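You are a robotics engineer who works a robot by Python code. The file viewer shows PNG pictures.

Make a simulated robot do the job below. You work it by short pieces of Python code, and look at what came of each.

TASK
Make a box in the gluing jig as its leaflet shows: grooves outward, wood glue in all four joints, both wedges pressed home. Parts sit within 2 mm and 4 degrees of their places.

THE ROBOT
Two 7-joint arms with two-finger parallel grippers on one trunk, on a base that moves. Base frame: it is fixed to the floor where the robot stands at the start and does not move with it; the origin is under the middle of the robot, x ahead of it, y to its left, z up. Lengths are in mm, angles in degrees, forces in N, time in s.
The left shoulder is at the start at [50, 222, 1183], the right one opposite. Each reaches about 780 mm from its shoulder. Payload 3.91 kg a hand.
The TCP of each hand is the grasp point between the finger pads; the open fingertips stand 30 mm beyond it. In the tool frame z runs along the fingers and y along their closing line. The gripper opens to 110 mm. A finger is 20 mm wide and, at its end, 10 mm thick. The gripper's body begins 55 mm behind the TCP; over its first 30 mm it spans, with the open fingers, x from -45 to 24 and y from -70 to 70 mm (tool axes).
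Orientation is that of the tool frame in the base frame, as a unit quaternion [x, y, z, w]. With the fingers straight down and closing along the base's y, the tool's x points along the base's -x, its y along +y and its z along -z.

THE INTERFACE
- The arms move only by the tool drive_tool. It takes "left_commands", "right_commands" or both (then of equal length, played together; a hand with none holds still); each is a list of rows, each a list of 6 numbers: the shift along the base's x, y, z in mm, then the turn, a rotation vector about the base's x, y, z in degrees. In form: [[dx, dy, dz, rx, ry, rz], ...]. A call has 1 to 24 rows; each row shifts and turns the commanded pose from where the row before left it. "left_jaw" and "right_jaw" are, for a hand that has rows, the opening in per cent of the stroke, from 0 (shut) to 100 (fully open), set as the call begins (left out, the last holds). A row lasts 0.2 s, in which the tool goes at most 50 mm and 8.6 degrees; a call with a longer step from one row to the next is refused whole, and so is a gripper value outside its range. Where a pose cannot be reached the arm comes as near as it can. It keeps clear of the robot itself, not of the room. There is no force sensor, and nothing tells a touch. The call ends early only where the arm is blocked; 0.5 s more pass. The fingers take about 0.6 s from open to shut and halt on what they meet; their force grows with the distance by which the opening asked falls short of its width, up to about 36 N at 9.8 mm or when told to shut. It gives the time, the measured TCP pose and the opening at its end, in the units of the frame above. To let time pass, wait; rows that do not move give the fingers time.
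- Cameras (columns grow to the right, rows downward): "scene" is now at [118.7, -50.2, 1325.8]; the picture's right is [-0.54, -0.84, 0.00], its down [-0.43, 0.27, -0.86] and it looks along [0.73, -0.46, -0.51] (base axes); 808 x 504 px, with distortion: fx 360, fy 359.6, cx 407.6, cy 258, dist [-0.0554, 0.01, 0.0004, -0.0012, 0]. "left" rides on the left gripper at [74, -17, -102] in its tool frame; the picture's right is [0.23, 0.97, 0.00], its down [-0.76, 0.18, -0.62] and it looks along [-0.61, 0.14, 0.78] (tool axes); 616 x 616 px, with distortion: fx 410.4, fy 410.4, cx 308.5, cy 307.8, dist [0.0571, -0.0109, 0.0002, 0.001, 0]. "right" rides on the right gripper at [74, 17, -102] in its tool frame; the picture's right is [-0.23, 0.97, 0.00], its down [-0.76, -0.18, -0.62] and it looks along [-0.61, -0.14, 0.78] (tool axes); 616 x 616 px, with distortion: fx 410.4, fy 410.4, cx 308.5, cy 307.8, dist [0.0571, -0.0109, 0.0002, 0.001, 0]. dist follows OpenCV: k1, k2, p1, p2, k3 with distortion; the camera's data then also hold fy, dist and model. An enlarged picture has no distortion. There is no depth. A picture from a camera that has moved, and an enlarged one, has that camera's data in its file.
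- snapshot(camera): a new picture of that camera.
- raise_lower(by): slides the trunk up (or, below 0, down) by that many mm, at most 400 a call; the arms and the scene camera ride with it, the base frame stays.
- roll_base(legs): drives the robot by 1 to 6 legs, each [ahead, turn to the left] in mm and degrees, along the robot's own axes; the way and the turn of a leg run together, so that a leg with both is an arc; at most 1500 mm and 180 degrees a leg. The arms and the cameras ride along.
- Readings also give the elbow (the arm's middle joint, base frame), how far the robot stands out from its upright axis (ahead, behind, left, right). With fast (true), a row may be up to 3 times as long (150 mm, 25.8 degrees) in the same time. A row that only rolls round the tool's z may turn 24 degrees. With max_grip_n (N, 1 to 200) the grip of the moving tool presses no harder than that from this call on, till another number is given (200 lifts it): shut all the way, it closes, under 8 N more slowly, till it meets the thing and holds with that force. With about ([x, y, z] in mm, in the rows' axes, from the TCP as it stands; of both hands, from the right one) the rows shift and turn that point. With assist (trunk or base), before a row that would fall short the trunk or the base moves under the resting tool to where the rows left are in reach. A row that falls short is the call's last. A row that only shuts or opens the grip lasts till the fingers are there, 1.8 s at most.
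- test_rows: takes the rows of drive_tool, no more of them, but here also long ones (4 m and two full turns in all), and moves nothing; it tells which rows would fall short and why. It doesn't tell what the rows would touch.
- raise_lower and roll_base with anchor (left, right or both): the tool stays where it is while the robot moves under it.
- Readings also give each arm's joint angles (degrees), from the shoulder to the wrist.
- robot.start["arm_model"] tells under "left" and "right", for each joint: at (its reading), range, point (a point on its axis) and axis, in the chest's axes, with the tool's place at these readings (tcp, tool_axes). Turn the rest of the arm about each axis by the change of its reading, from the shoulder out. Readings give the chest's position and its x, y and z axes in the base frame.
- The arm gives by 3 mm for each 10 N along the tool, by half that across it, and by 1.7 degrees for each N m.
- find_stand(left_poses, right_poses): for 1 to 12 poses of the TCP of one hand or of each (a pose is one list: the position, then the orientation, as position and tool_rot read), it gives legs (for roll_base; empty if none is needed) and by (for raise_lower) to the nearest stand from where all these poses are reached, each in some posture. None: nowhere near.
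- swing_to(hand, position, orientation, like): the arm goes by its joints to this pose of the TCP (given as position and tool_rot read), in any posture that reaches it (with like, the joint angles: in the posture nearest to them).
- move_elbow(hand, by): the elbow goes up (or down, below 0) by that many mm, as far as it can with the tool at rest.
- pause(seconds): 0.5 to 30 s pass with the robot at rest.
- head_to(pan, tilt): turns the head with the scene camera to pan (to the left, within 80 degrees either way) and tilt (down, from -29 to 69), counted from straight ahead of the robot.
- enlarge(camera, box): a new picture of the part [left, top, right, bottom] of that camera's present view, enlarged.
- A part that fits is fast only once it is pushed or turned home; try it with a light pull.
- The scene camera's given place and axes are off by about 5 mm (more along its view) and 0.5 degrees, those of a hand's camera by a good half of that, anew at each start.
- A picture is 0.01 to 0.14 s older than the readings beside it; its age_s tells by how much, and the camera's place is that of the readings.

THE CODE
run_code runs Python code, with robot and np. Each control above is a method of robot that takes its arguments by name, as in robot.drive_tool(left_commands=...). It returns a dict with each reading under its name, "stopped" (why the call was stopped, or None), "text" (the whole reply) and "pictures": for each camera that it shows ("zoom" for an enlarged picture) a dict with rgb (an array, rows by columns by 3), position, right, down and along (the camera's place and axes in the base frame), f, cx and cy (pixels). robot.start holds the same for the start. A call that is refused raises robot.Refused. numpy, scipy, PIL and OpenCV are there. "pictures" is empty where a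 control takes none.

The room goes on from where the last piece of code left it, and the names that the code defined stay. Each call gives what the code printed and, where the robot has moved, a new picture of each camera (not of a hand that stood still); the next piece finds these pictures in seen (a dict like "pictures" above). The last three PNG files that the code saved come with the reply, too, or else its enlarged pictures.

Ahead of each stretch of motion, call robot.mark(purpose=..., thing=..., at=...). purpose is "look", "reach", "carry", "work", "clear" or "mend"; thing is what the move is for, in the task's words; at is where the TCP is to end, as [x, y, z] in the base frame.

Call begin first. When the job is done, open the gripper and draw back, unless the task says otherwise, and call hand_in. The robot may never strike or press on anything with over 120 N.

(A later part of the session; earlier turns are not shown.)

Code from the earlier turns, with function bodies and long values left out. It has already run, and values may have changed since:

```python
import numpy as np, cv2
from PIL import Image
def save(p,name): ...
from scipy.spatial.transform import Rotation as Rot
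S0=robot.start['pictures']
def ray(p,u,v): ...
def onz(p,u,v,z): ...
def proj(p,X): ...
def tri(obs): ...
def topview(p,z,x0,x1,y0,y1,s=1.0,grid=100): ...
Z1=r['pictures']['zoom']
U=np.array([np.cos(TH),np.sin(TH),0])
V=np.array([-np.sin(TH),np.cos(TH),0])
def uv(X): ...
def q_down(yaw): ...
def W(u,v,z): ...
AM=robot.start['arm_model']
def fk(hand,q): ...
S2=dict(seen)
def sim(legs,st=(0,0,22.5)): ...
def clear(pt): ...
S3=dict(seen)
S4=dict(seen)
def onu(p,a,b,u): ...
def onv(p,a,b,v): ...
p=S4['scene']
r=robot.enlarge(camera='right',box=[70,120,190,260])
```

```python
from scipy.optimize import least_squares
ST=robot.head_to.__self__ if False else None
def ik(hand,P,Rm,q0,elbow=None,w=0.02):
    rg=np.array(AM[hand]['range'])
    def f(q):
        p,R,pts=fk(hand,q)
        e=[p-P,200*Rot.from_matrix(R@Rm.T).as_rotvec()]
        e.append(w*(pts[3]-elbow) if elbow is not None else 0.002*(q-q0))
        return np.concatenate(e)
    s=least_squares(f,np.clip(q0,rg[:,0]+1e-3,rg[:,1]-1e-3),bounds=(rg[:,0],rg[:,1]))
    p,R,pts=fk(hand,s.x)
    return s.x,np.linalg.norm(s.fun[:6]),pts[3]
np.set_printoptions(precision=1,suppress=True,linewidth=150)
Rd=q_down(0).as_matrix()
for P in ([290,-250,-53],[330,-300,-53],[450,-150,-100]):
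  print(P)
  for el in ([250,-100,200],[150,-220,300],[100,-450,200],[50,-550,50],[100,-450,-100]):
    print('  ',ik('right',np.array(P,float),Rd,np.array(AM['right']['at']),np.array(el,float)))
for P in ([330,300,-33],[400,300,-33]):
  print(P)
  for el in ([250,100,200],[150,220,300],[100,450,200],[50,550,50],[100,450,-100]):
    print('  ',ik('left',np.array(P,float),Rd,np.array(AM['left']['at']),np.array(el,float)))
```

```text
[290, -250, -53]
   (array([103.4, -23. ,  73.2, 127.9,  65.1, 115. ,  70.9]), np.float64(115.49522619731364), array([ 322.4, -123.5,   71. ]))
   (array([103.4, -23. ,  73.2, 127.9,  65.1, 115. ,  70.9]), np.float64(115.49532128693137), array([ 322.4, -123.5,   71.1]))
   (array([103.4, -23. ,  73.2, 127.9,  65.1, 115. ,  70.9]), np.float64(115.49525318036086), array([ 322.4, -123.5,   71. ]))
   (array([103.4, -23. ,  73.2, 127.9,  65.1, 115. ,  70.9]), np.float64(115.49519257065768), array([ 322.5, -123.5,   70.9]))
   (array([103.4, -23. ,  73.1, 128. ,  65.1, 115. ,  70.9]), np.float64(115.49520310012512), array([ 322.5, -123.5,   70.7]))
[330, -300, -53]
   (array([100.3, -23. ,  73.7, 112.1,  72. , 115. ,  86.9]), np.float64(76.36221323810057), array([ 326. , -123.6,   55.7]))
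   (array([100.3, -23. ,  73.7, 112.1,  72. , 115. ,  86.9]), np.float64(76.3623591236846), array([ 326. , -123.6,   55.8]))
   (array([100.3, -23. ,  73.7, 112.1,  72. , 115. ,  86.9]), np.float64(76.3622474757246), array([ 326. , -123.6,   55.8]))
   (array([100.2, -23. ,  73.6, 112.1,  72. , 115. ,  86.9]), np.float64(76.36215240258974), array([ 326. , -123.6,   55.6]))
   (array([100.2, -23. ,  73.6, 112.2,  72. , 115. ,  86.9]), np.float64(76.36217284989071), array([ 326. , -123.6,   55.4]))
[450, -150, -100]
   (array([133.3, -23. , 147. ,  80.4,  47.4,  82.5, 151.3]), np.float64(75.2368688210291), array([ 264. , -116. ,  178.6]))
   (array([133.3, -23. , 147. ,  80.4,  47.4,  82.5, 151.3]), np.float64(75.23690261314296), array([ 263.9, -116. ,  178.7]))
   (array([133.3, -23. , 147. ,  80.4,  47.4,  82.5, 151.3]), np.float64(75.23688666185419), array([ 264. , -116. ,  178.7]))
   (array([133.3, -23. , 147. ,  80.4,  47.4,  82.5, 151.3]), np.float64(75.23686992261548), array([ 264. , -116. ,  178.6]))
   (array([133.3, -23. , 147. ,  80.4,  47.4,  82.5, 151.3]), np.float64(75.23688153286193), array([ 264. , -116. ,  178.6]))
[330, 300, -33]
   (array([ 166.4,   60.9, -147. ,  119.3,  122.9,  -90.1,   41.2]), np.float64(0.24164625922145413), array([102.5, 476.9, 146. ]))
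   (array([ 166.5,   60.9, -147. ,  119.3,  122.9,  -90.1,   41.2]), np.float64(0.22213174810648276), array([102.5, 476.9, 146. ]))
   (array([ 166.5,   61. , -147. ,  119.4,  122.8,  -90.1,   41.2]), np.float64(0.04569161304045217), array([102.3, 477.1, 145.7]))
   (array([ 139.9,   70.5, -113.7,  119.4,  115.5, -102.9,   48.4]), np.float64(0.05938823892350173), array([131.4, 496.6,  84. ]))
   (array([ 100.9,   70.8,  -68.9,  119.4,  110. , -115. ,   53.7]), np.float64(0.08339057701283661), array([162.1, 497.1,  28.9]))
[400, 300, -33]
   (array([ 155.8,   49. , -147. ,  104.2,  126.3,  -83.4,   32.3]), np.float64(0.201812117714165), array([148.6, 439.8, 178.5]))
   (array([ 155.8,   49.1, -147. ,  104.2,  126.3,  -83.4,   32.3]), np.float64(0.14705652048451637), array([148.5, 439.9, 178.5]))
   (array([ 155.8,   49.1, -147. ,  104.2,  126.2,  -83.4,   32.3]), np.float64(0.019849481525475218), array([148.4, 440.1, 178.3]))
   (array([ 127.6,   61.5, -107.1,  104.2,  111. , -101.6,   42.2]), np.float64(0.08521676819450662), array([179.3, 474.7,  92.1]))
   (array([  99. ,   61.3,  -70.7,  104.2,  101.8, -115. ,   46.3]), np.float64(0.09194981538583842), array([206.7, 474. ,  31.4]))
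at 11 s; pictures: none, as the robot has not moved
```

```python
from scipy.spatial.transform import Slerp
LAST=r0=robot.pause.__self__ if False else None
def state(r):
    global CUR
    CUR=r
    return r
cur=dict(left=(np.array([432.4,130.7,1169.7]),Rot.from_quat([-0.166,0.986,0,0])),right=(np.array([324.6,-389.9,1191.3]),Rot.from_quat([-0.165,0.986,0,0.001])))
CH=(np.array([47.5,8.2,1183.8]),Rot.from_euler('z',18.97,degrees=True))
def frame(z,x):
    z=np.array(z,float);z/=np.linalg.norm(z);x=np.array(x,float);x=x-z*(x@z);x/=np.linalg.norm(x)
    return Rot.from_matrix(np.stack([x,np.cross(z,x),z],1))
def torows(poses):
    return [list(map(float,np.concatenate([b[0]-a[0],np.degrees((b[1]*a[1].inv()).as_rotvec())]))) for a,b in zip(poses[:-1],poses[1:])]
def track(hand,poses,q,CH):
    out=[]
    for P,R in poses:
        q,e,el=ik(hand,CH[1].inv().apply(P-CH[0]),(CH[1].inv()*R).as_matrix(),np.array(q,float))
        out.append((q,e,CH[1].apply(el)+CH[0]))
    return out
def rb(p): return CH[1].apply([p[0],p[1],0])+[CH[0][0],CH[0][1],p[2]]
P0,R0=cur['right'];w0=P0-R0.apply([0,0,190]);w1=rb([215,-350,1140])
zt=CH[1].apply([np.cos(np.radians(45)),np.sin(np.radians(45)),0])
Rend=frame(zt,[0,0,1])
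ax=np.cross(R0.apply([0,0,1]),zt);Rp=Rot.from_rotvec(ax*np.pi/2)*R0
roll=np.degrees((Rp.inv()*Rend).as_rotvec());print(roll)
for rl in (roll[2],roll[2]-360*np.sign(roll[2])):
    N=24 if abs(rl)<170 else 32
    poses=[]
    for i in range(N+1):
        s=i/N;sp=1-(1-s)**1.4
        R=Rot.from_rotvec(ax*np.pi/2*s)*R0*Rot.from_euler('z',rl*s,degrees=True)
        poses.append((w0+(w1-w0)*sp+R.apply([0,0,190]),R))
    print('roll',rl)
    for (P,R),(q,e,el) in list(zip(poses,track('right',poses,AM['right']['at'],CH)))[::4]:
        print(uv(P).round(),'cam',uv(P+R.apply([90,17,-110])).round(),q.round(),round(e,1),uv(el).round())
    rows=torows(poses[::2] if N>24 else poses)
    print(robot.test_rows(right_commands=rows)['text'])
    if N==24: RP=poses
```

```text
[  0.1  -0.  135.1]
roll 135.12323119214625
[ 449. -236. 1191.] cam [ 370. -283. 1301.] [121.  -1.  63. 121.  49.  94.  51.] 0.0 [ 420.   49. 1346.]
[ 449. -155. 1143.] cam [ 356. -196. 1245.] [114.  -7.  69. 131.  58. 106.  74.] 0.0 [ 416.   83. 1312.]
[ 448.  -80. 1112.] cam [ 356. -114. 1216.] [111. -13.  78. 138.  70. 115. 100.] 0.0 [ 398.  110. 1292.]
[ 448.  -14. 1097.] cam [ 369.  -51. 1210.] [118. -18.  96. 143.  82. 115. 128.] 0.0 [ 367.  118. 1317.]
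[ 447.   40. 1097.] cam [ 392.  -15. 1217.] [167.  13. 135. 144.  78.  63. 156.] 4.9 [ 337. -114. 1460.]
[ 446.   78. 1111.] cam [ 422.   -4. 1226.] [159.  17. 142. 144.  90.  75. 167.] 5.9 [ 378. -105. 1440.]
[ 445.   96. 1140.] cam [ 456.  -15. 1230.] [170.  51. 147. 144.  88.  60. 172.] 23.1 [ 419. -255. 1356.]
right hand would fall short: row 14, 18, 23, 24 (row 14: joint 4 at its end (1 is at the shoulder); short by 14.0 mm and 7.0 degrees; the last pose is in reach with the trunk moved by 50.0 mm; with assist the robot looks for a place from which the rows are in reach)
roll -224.87676880785375
[ 449. -236. 1191.] cam [ 370. -283. 1301.] [121.  -1.  63. 121.  49.  94.  51.] 0.0 [ 420.   49. 1346.]
[ 449. -175. 1154.] cam [ 400. -273. 1246.] [126.  -9.  74. 129.  52.  94.  30.] 0.0 [ 385.   69. 1364.]
[ 449. -116. 1126.] cam [ 441. -243. 1192.] [132. -13.  87. 135.  58.  93.   7.] 0.0 [ 356.   74. 1381.]
[ 448.  -62. 1107.] cam [ 484. -193. 1154.] [137. -15.  99. 140.  66.  92. -19.] 0.0 [ 339.   68. 1397.]
[ 448.  -14. 1097.] cam [ 517. -132. 1140.] [141. -13. 111. 143.  76.  92. -48.] 0.0 [ 335.   55. 1408.]
[ 447.   28. 1096.] cam [ 532.  -74. 1150.] [169.  12. 134. 144.  74.  60. -72.] 3.7 [ 325. -118. 1465.]
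[ 447.   61. 1102.] cam [ 525.  -32. 1177.] [ 163.   15.  139.  144.   85.   68. -109.] 6.0 [ 359. -112. 1450.]
[ 446.   84. 1116.] cam [ 497.  -13. 1208.] [ 157.   17.  144.  144.   93.   79. -144.] 5.5 [ 386.  -99. 1435.]
[ 445.   96. 1140.] cam [ 456.  -15. 1230.] [ 140.    0.  140.  144.  104.  113. -172.] 4.2 [ 388.   17. 1400.]
right hand would fall short: row 9, 10, 11, 12, 13, 14, 15, 16 (row 9: joint 4 at its end (1 is at the shoulder); short by 11.0 mm and 8.0 degrees; the last pose is in reach with the trunk moved by 50.0 mm; with assist the robot looks for a place from which the rows are in reach)
at 11 s; pictures: scene
```

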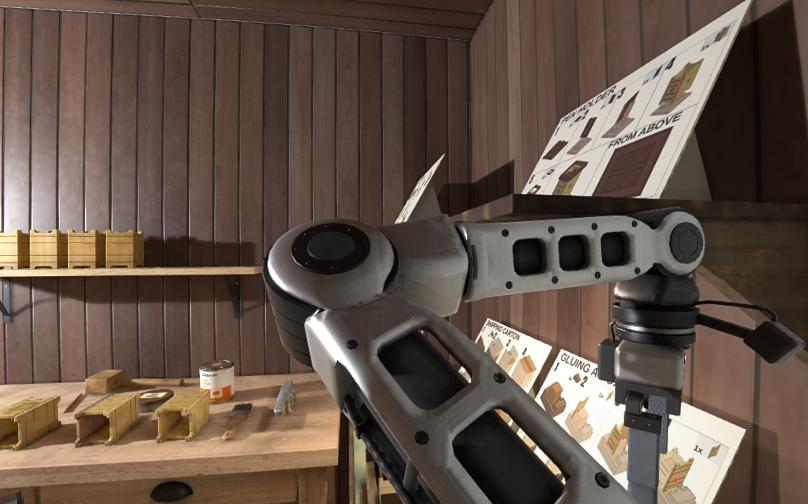

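```python
def ease(s): return s*s*(3-2*s)
def line(a,b,n,e=True):
    sl=Slerp([0,1],Rot.concatenate([a[1],b[1]]))
    f=(lambda s:0.5*s+0.5*ease(s)) if e else (lambda s:s)
    return [(a[0]+(b[0]-a[0])*f(i/n),sl(f(i/n))) for i in range(n+1)]
rr=torows(line(cur['right'],(rb([60,-410,1130]),cur['right'][1]),9))
lr=torows(line(cur['left'],(rb([330,300,1135]),cur['left'][1]),9))
t=robot.test_rows(right_commands=rr,left_commands=lr);print(t['text'])
```

```text
every row is in reach
at 11 s; pictures: scene
```

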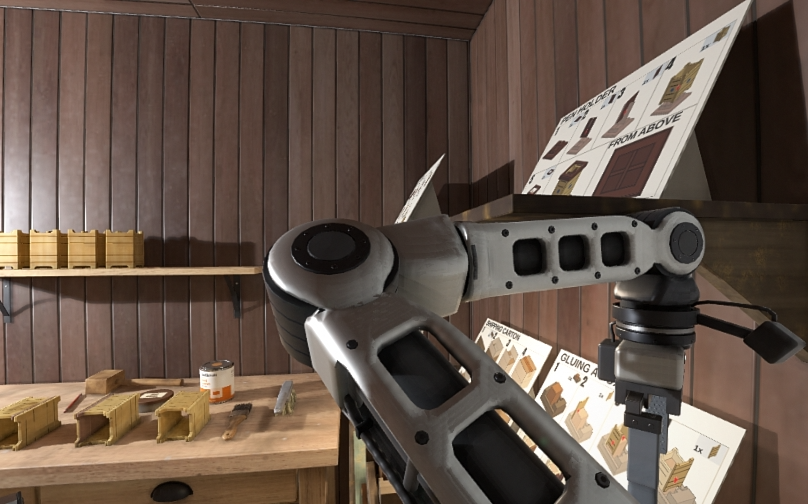

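```python
robot.mark(purpose='clear',thing='wall shelf over the table',at=list(rb([60,-410,1130]).round()))
r=robot.drive_tool(right_commands=rr,left_commands=lr);print(r['text'])
def upd(r):
    global CH,LAST
    LAST=r
    for h in ('left','right'):
        cur[h]=(np.array(r[h+'_position'],float),Rot.from_quat(r[h+'_tool_rot']))
    CH=(np.array(r['chest position'],float),Rot.from_matrix(np.array(r['chest axes']).T))
    return r
upd(r)
x,y,h=r['robot x, y, heading'];st=(W(0,0,0)@U+np.array([x,y,0])@U,np.array([x,y,0])@V,h+22.5);print(st, uv(CH[0]))
legs=[[70,26.6],[213,0],[415,-68],[97,0],[267,-90]]
path=sim(legs,st)
```

```text
t: 12.9
left_position: [263.2, 398.7, 1135.8]
left_tool_rot: [-0.166, 0.986, 0.0, 0.0]
left_gripper_width: 109.7
left_joint angles: [116.4, 72.9, -89.4, 120.9, 110.7, -107.7, 51.4]
left_elbow: [21.7, 529.8, 1231.6]
right_position: [236.6, -360.1, 1130.5]
right_tool_rot: [-0.165, 0.986, 0.0, 0.001]
right_gripper_width: 110.1
right_joint angles: [123.7, 0.6, 59.4, 141.4, 46.9, 80.1, 32.5]
right_elbow: [406.6, -125.6, 1355.9]
left joints allow a turn about the tool's z of: [220.0, -120.0]
right joints allow a turn about the tool's z of: [160.0, -250.0]
trunk travel left (down, up): [-425.0, 57.0]
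robot x, y, heading: [51.3, 6.8, 18.9]
stands out: [378.0, 293.0, 563.0, 479.0]
chest position: [47.6, 8.1, 1184.0]
chest axes: [[0.9457, 0.3251, -0.0001], [-0.3251, 0.9457, 0.0001], [0.0001, -0.0001, 1.0]]
head pan, tilt: [-50.0, 0.0]
(np.float64(44.79277267774639), np.float64(25.914040901405855), 41.4) [  40.9   25.7 1184. ]
85 83 68.0
165 280 68.0
489 499 -0.0
586 499 -0.0
756 329 -90.0
at 13 s; pictures: scene, right, left
```

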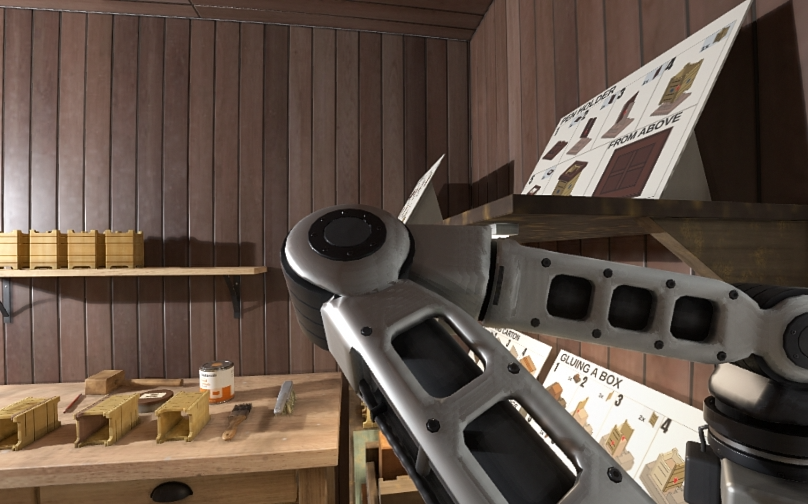

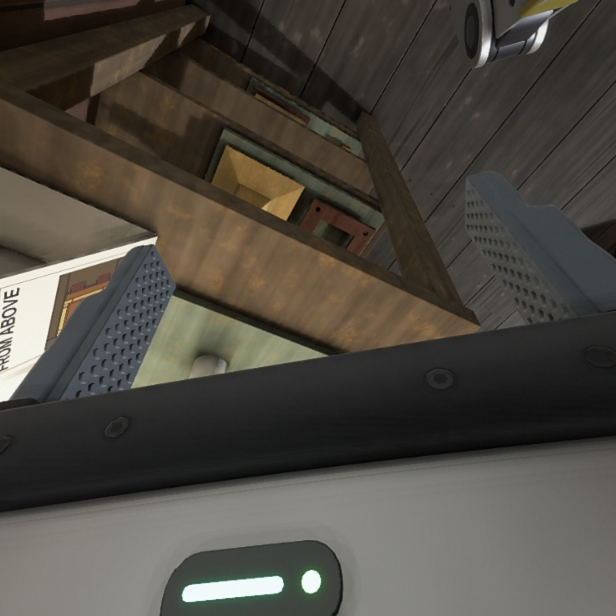

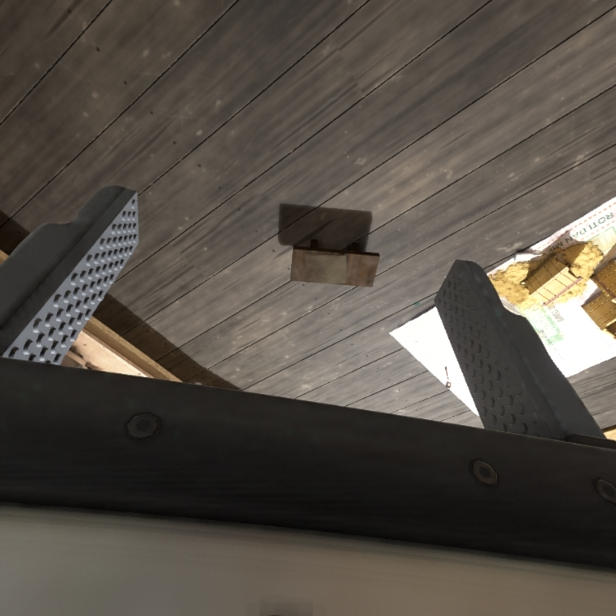

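```python
S5=dict(seen)
for q in [(476,66),(540,50),(575,3),(452,3)]:
    for z in (0,60,120): print(q,z,CH[1].inv().apply(onz(S5['right'],*q,z)-CH[0]*[1,1,0]).round())
r=robot.enlarge(camera='scene',box=[430,170,750,300]); save(r['pictures']['zoom'],'a.png')
r=robot.enlarge(camera='scene',box=[540,345,730,504]); save(r['pictures']['zoom'],'b.png')
r=robot.enlarge(camera='right',box=[420,0,616,100]); save(r['pictures']['zoom'],'c.png')
```

```text
(476, 66) 0 [268. -14.   0.]
(476, 66) 60 [254. -33.  60.]
(476, 66) 120 [241. -51. 120.]
(540, 50) 0 [272. 138.   0.]
(540, 50) 60 [258. 112.  60.]
(540, 50) 120 [244.  86. 120.]
(575, 3) 0 [195. 204.  -0.]
(575, 3) 60 [185. 175.  60.]
(575, 3) 120 [174. 146. 120.]
(452, 3) 0 [123. -74.   0.]
(452, 3) 60 [117. -89.  60.]
(452, 3) 120 [ 110. -105.  120.]
at 13 s; pictures: a.png, b.png, c.png
```

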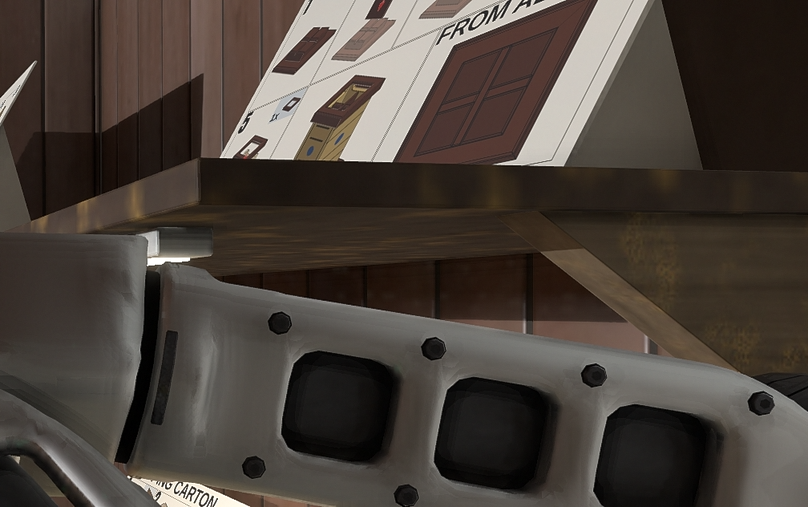

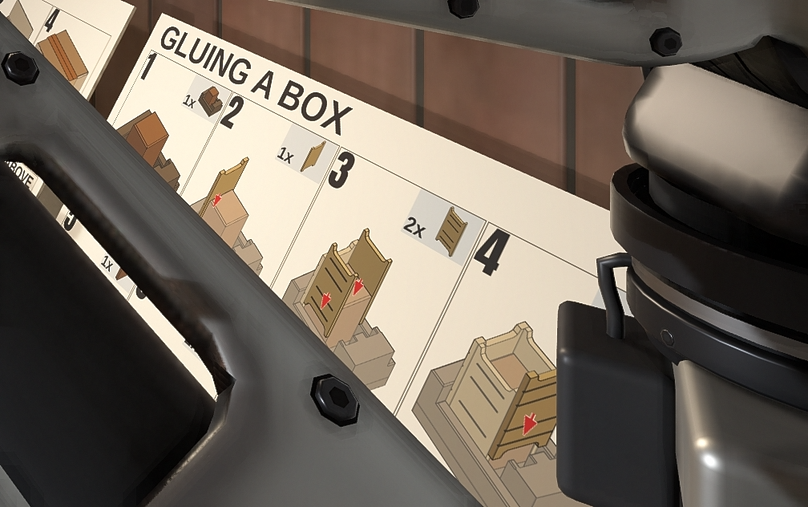

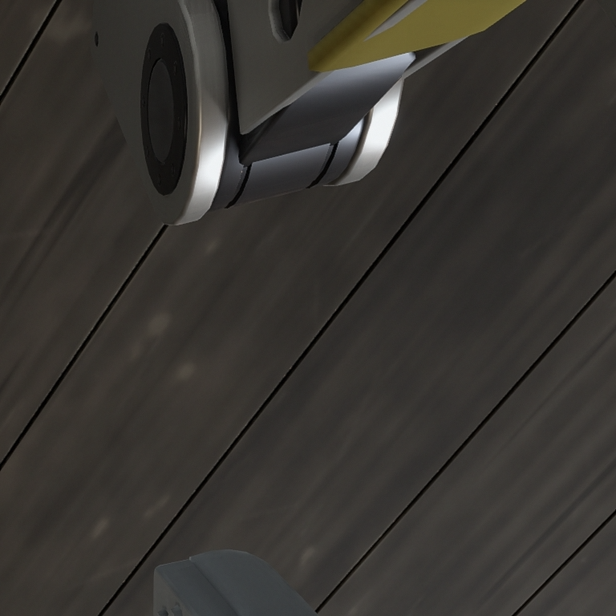

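```python
robot.mark(purpose='reach',thing='gluing jig',at=list(W(1056,0,1135).round()))
r=upd(robot.roll_base(legs=legs));print(r['text'])
print(uv(CH[0]))
```

```text
t: 23.5
left_position: [971.6, -403.7, 1135.4]
left_tool_rot: [0.831, 0.556, 0.0, 0.0]
left_gripper_width: 109.7
left_joint angles: [116.3, 72.8, -89.3, 120.9, 110.6, -107.8, 51.4]
left_elbow: [1229.5, -311.8, 1231.8]
right_position: [422.0, 119.2, 1131.3]
right_tool_rot: [0.832, 0.555, 0.0, 0.001]
right_gripper_width: 110.1
right_joint angles: [123.5, 0.6, 59.5, 141.5, 47.1, 80.1, 32.4]
right_elbow: [482.0, -158.3, 1357.2]
trunk travel left (down, up): [-425.0, 57.0]
robot x, y, heading: [821.5, 15.2, -112.9]
stands out: [378.0, 293.0, 563.0, 478.0]
chest position: [822.2, 15.8, 1183.1]
chest axes: [[-0.3843, -0.9232, 0.0001], [0.9232, -0.3843, -0.0001], [0.0001, 0.0001, 1.0]]
head pan, tilt: [-50.0, 0.0]
cut short: leg 3, 5
[ 753.6  329.2 1183.1]
at 23 s; pictures: scene, right, left
```

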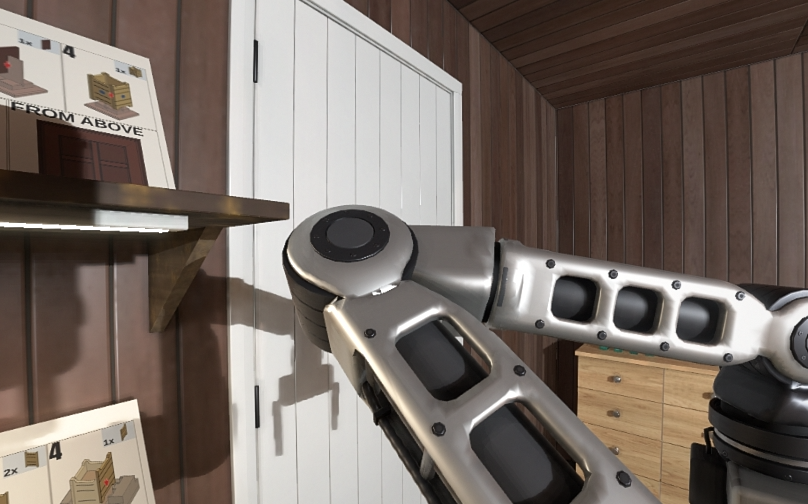

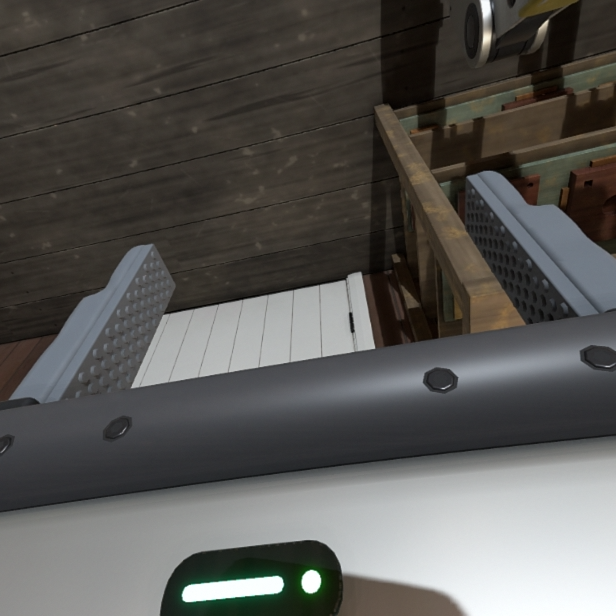

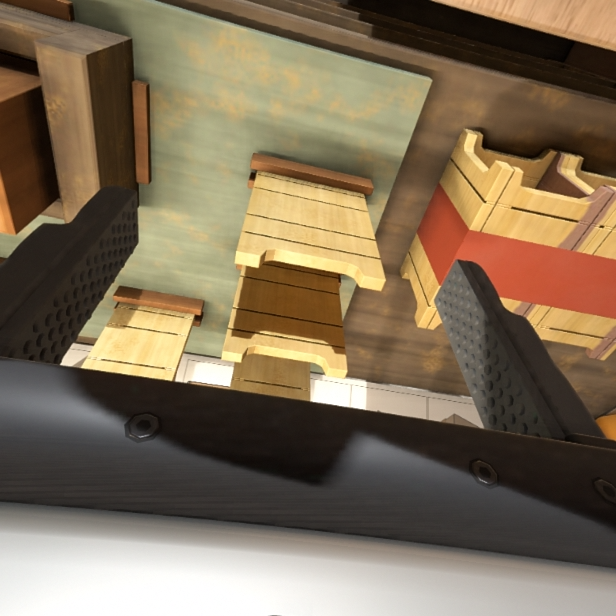

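```python
S6=dict(seen)
for name,obs in dict(shelfcorner=[(S4['scene'],513,195),(S6['scene'],289,203)],shelfcornerb=[(S4['scene'],513,213),(S6['scene'],289,219)],lamp=[(S5['scene'],513,234),(S6['scene'],188,226)]).items():
    X,e=tri(obs);print(name,uv(X),e)
robot.mark(purpose='look',thing='jig and leaflet',at=list(cur['left'][0].round()))
r=upd(robot.head_to(pan=14,tilt=42))
S7=dict(r['pictures'])
```

```text
shelfcorner [ 473.6 -105.5 1434.2] [0. 0.]
shelfcornerb [ 473.6 -105.4 1417.5] [0.1 0.1]
lamp [ 557.8 -144.4 1405.7] [1.3 1.3]
at 25 s; pictures: scene
```

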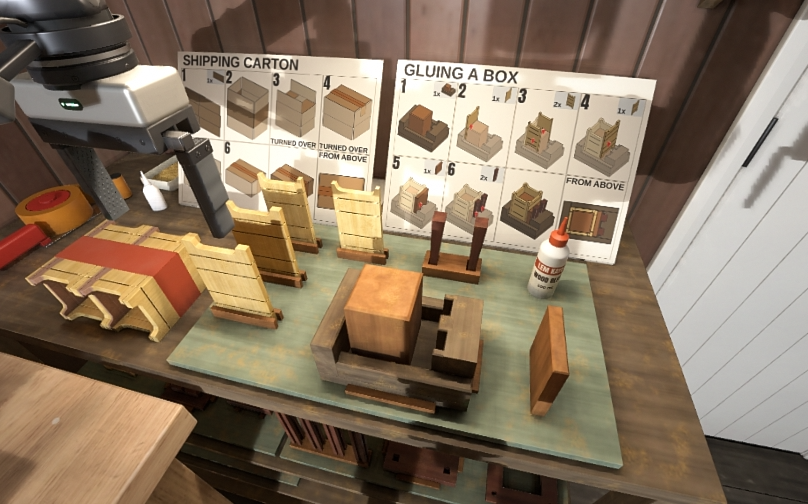

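```python
def zoom(cam,box,name):
    p=robot.enlarge(camera=cam,box=box)['pictures']['zoom'];save(p,name);return p
zoom('scene',[390,75,525,165],'a.png');zoom('scene',[510,85,650,180],'b.png');zoom('scene',[380,150,520,240],'c.png');
```

```text
at 25 s; pictures: a.png, b.png, c.png
```

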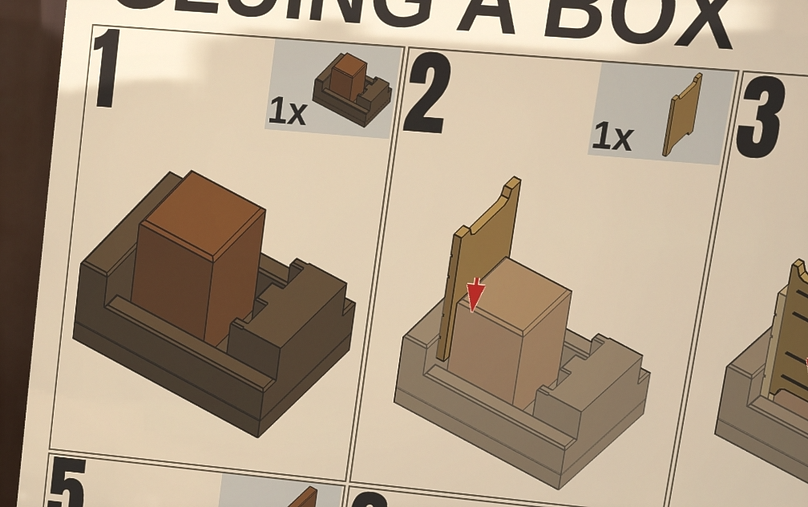

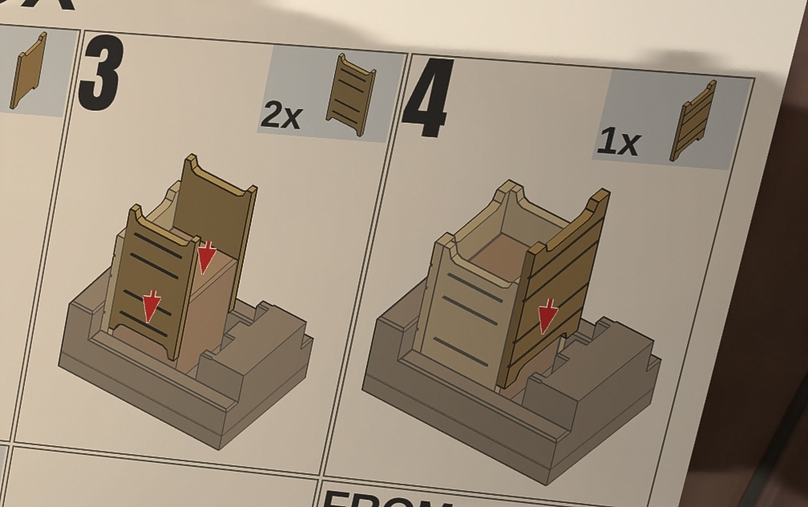

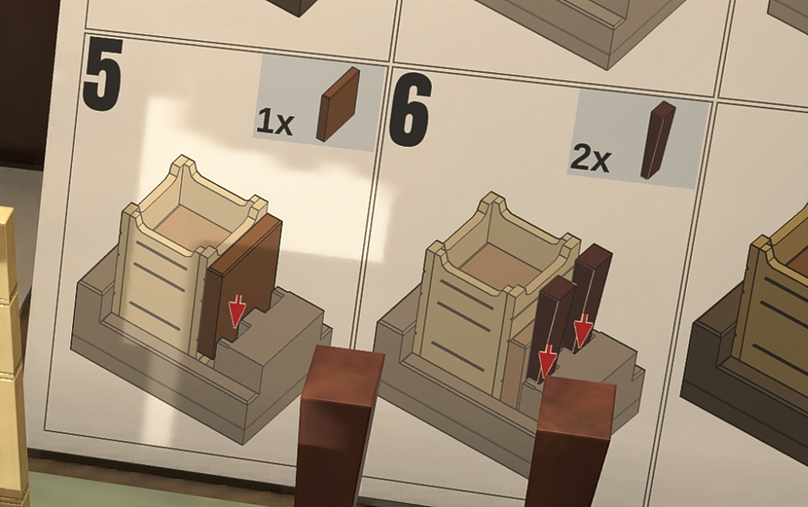

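```python
ZB=zoom('scene',[495,170,635,305],'a.png');ZJ=zoom('scene',[295,255,505,415],'b.png');ZP=zoom('scene',[170,165,400,335],'c.png');
```

```text
at 25 s; pictures: a.png, b.png, c.png
```

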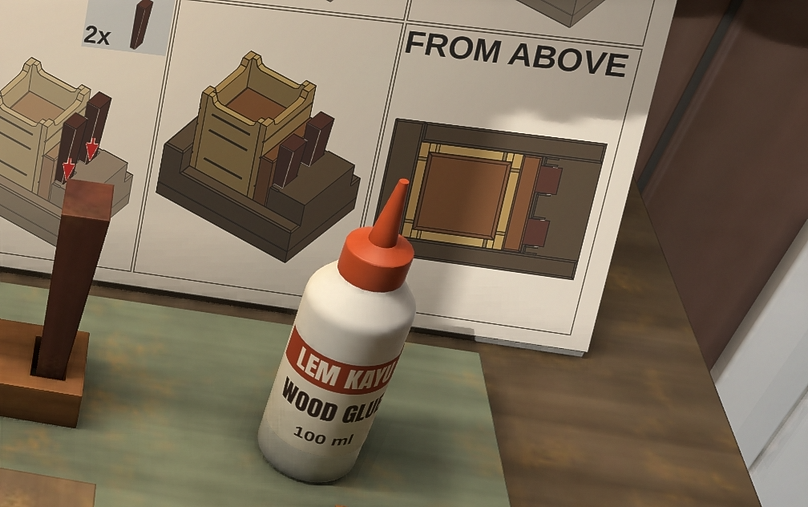

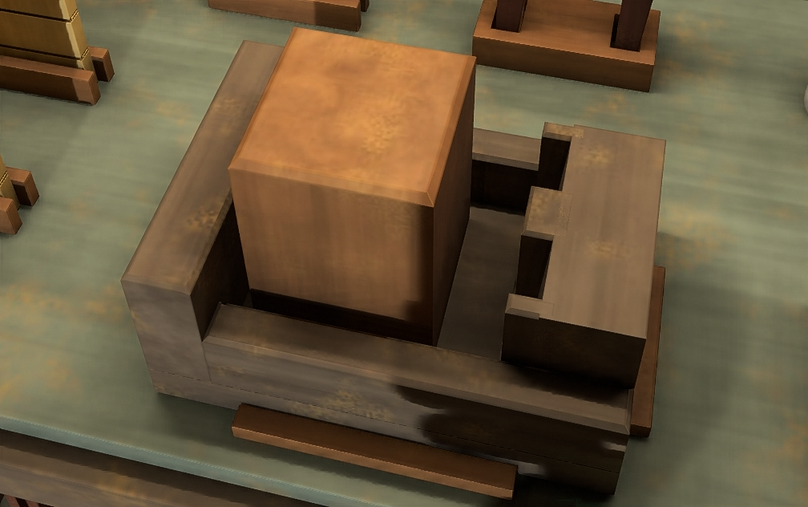

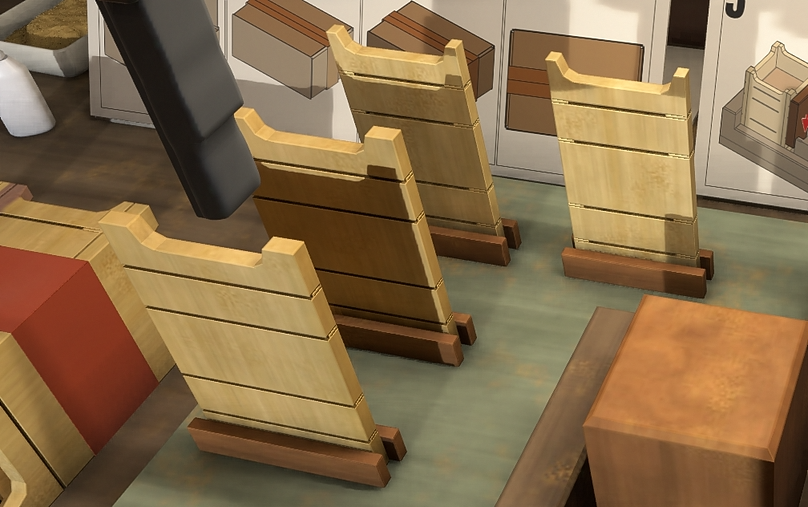

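```python
ZN=zoom('scene',[250,168,395,270],'a.png');ZW=zoom('scene',[400,200,520,290],'b.png');ZL=zoom('left',[200,140,400,400],'c.png');
```

```text
at 25 s; pictures: a.png, b.png, c.png
```

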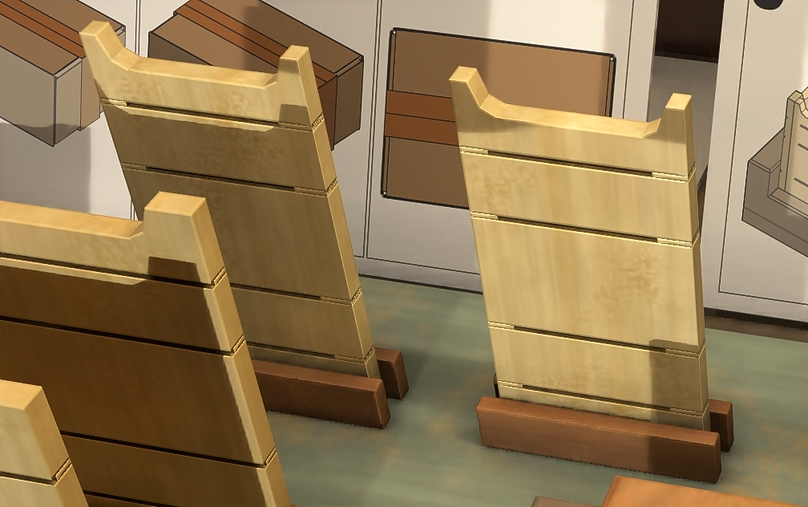

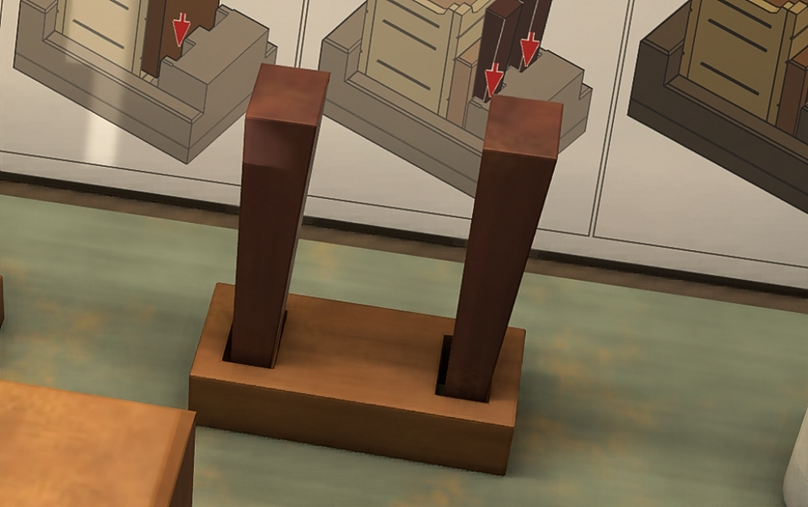

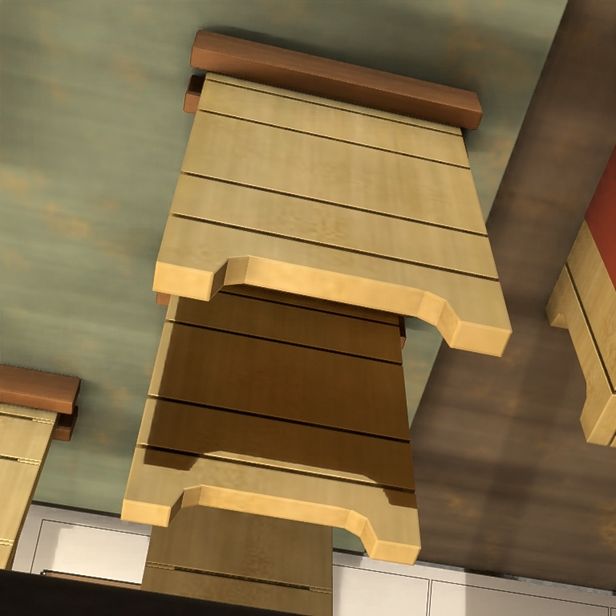

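```python
ZA=zoom('scene',[552,192,624,252],'a.png');ZF=zoom('scene',[495,178,565,245],'b.png');ZT=zoom('scene',[515,295,595,425],'c.png');
```

```text
at 25 s; pictures: a.png, b.png, c.png
```

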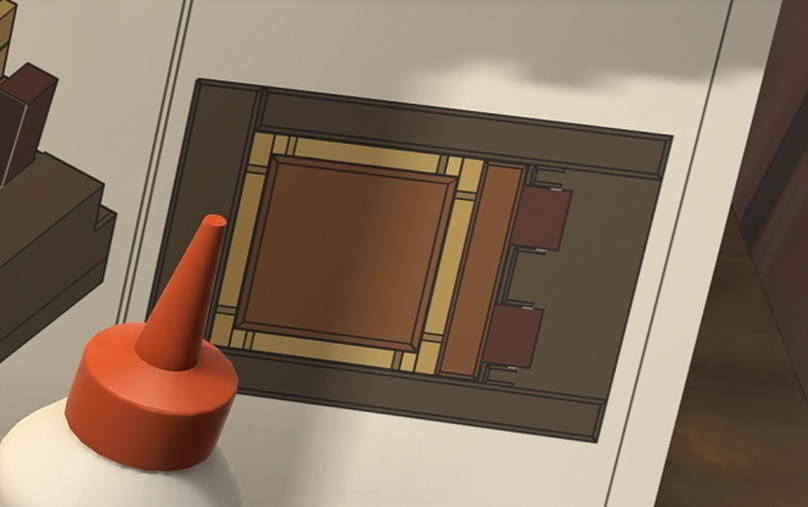

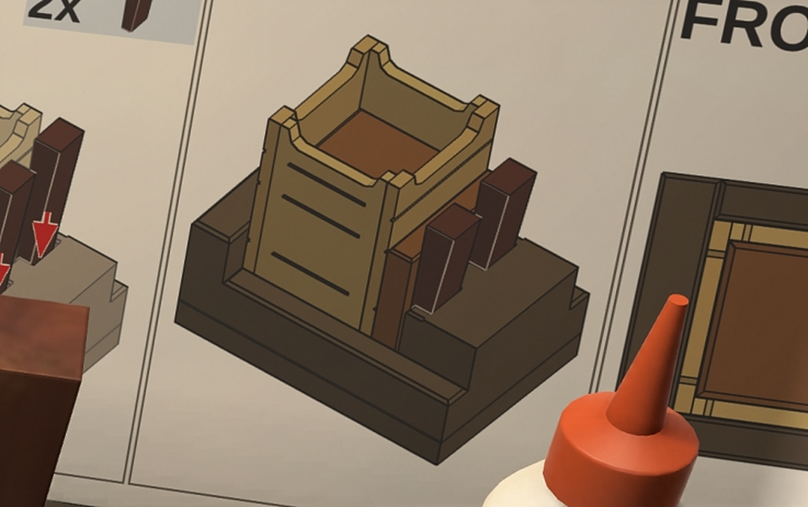

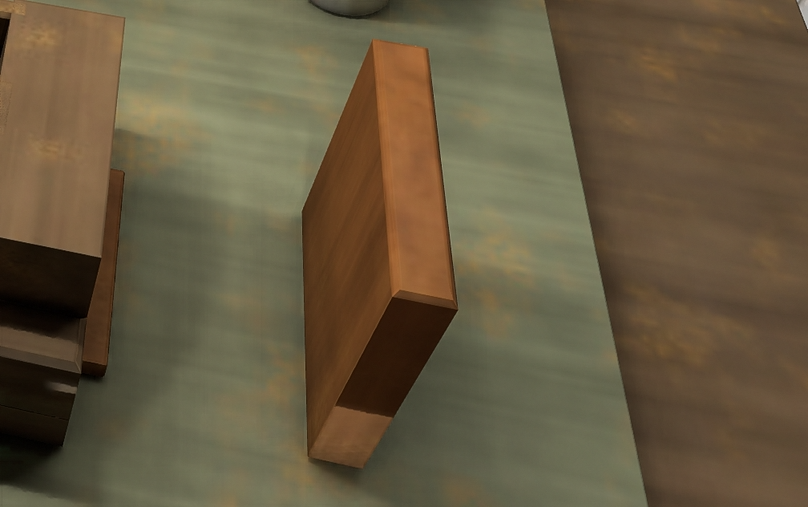

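```python
def T(*obs):
    X,e=tri(list(obs));return uv(X),e
print('core',T((Z1,299,108),(ZJ,433,207)),T((Z1,432,98),(ZJ,476,57)),T((Z1,294,59),(ZJ,229,168)))
print('block',T((Z1,299,237),(ZJ,646,338)),T((Z1,472,221),(ZJ,666,141)))
print('fence',T((Z1,253,99),(ZJ,121,281),(S6['left'],131,39)),T((Z1,453,84),(ZJ,244,41)))
print('jigbottom',T((Z1,277,367),(ZJ,614,495)))
print('plate',T((Z1,297,304),(ZT,458,310)),T((Z1,489,286),(ZT,430,51)),T((Z1,312,466),(ZT,363,469)))
print('wedges',T((Z1,672,156),(ZW,558,160)),T((Z1,718,152),(ZW,564,103)),T((Z1,641,108),(ZW,321,126)),T((Z1,684,104),(ZW,331,72)))
print('tip',T((Z1,743,177),(ZB,405,180)))
print('P1',T((ZL,155,261),(ZP,296,255)),T((ZL,153,292),(ZP,305,241)),T((ZL,512,332),(ZP,98,225)),T((ZL,503,357),(ZP,124,201)))
print('P2',T((ZL,123,500),(ZP,392,142)),T((ZL,121,519),(ZP,401,129)),T((ZL,420,547),(ZP,233,115)))
print('mat',T((S6['left'],433,78),(S7['scene'],168,360)))
print(uv(S7['scene']['position']),uv(S6['left']['position']))
ZL2=zoom('left',[0,0,200,240],'a.png');ZJ2=zoom('scene',[405,285,495,385],'b.png');ZJ3=zoom('scene',[305,258,430,372],'c.png')
```

```text
core (array([ 824.8,  -10. , 1022.3]), array([1.6, 1.6])) (array([ 826.1,  -81.2, 1021.7]), array([1., 1.])) (array([ 893.6,   -9.8, 1022.6]), array([1.2, 1.2]))
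block (array([752. ,  -4. , 983.9]), array([1.7, 1.7])) (array([753.2, -91.7, 983.9]), array([1.2, 1.2]))
fence (array([941.9,  16.6, 973.8]), array([ 4. , 11.9, 10.8])) (array([ 929.3, -105.9,  984.4]), array([0.3, 0.3]))
jigbottom (array([751.7,  13. , 907. ]), array([2.1, 2.1]))
plate (array([665.1,  -0.6, 998.1]), array([2.1, 2.1])) (array([665.7, -86.8, 997.9]), array([1.7, 1.7])) (array([665. ,  -1.1, 907. ]), array([2.4, 2.4]))
wedges (array([ 760.6, -198.9, 1009.4]), array([2.2, 2.2])) (array([ 761. , -223.7, 1009.2]), array([2., 2.])) (array([ 818.7, -197.1, 1011. ]), array([1.9, 1.9])) (array([ 820.2, -222.1, 1010.5]), array([1.6, 1.6]))
tip (array([ 665.6, -202.7, 1043. ]), array([1.2, 1.2]))
P1 (array([1023.9,  -48. , 1044.7]), array([0.2, 0.2])) (array([1024.5,  -55.7, 1045.5]), array([0.3, 0.3])) (array([1109. ,  -45.4, 1046.4]), array([1.6, 1.6])) (array([1108.9,  -56.8, 1046.4]), array([1.9, 1.9]))
P2 (array([1024.5, -123.9, 1046.4]), array([0.2, 0.2])) (array([1024.6, -131.9, 1047.1]), array([0.6, 0.6])) (array([1110.7, -130.5, 1041.3]), array([1.1, 1.1]))
Traceback (most recent call last):
  File "code24", line 13, in <module>
    print('mat',T((S6['left'],433,78),(S7['scene'],168,360)))
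                                       ~~^^^^^^^^^
KeyError: 'scene'
at 25 s; pictures: none, as the robot has not moved
```

```python
S7=dict(scene=robot.snapshot(camera='scene')['pictures']['scene'])
print('mat',T((S6['left'],433,78),(S7['scene'],168,360)))
print(uv(S7['scene']['position']),uv(S6['left']['position']))
ZL2=zoom('left',[0,0,200,240],'a.png');ZJ2=zoom('scene',[405,285,495,385],'b.png');ZJ3=zoom('scene',[305,258,430,372],'c.png')
print({k:v for k,v in ZJ3.items() if k!='rgb'})
```

```text
mat (array([1135. ,   36.8,  904.9]), array([0.3, 0.3]))
[ 773.5  205.6 1307.8] [1036.3   72.5 1237.9]
{'position': array([ 793.3, -106.1, 1307.8]), 'right': array([-1. ,  0.2,  0. ]), 'down': array([ 0.1,  0.7, -0.7]), 'along': array([-0.1, -0.7, -0.7]), 'f': 1584.0, 'cx': 581.7, 'cy': -0.1, 'age_s': 0.103}
at 25 s; pictures: a.png, b.png, c.png
```

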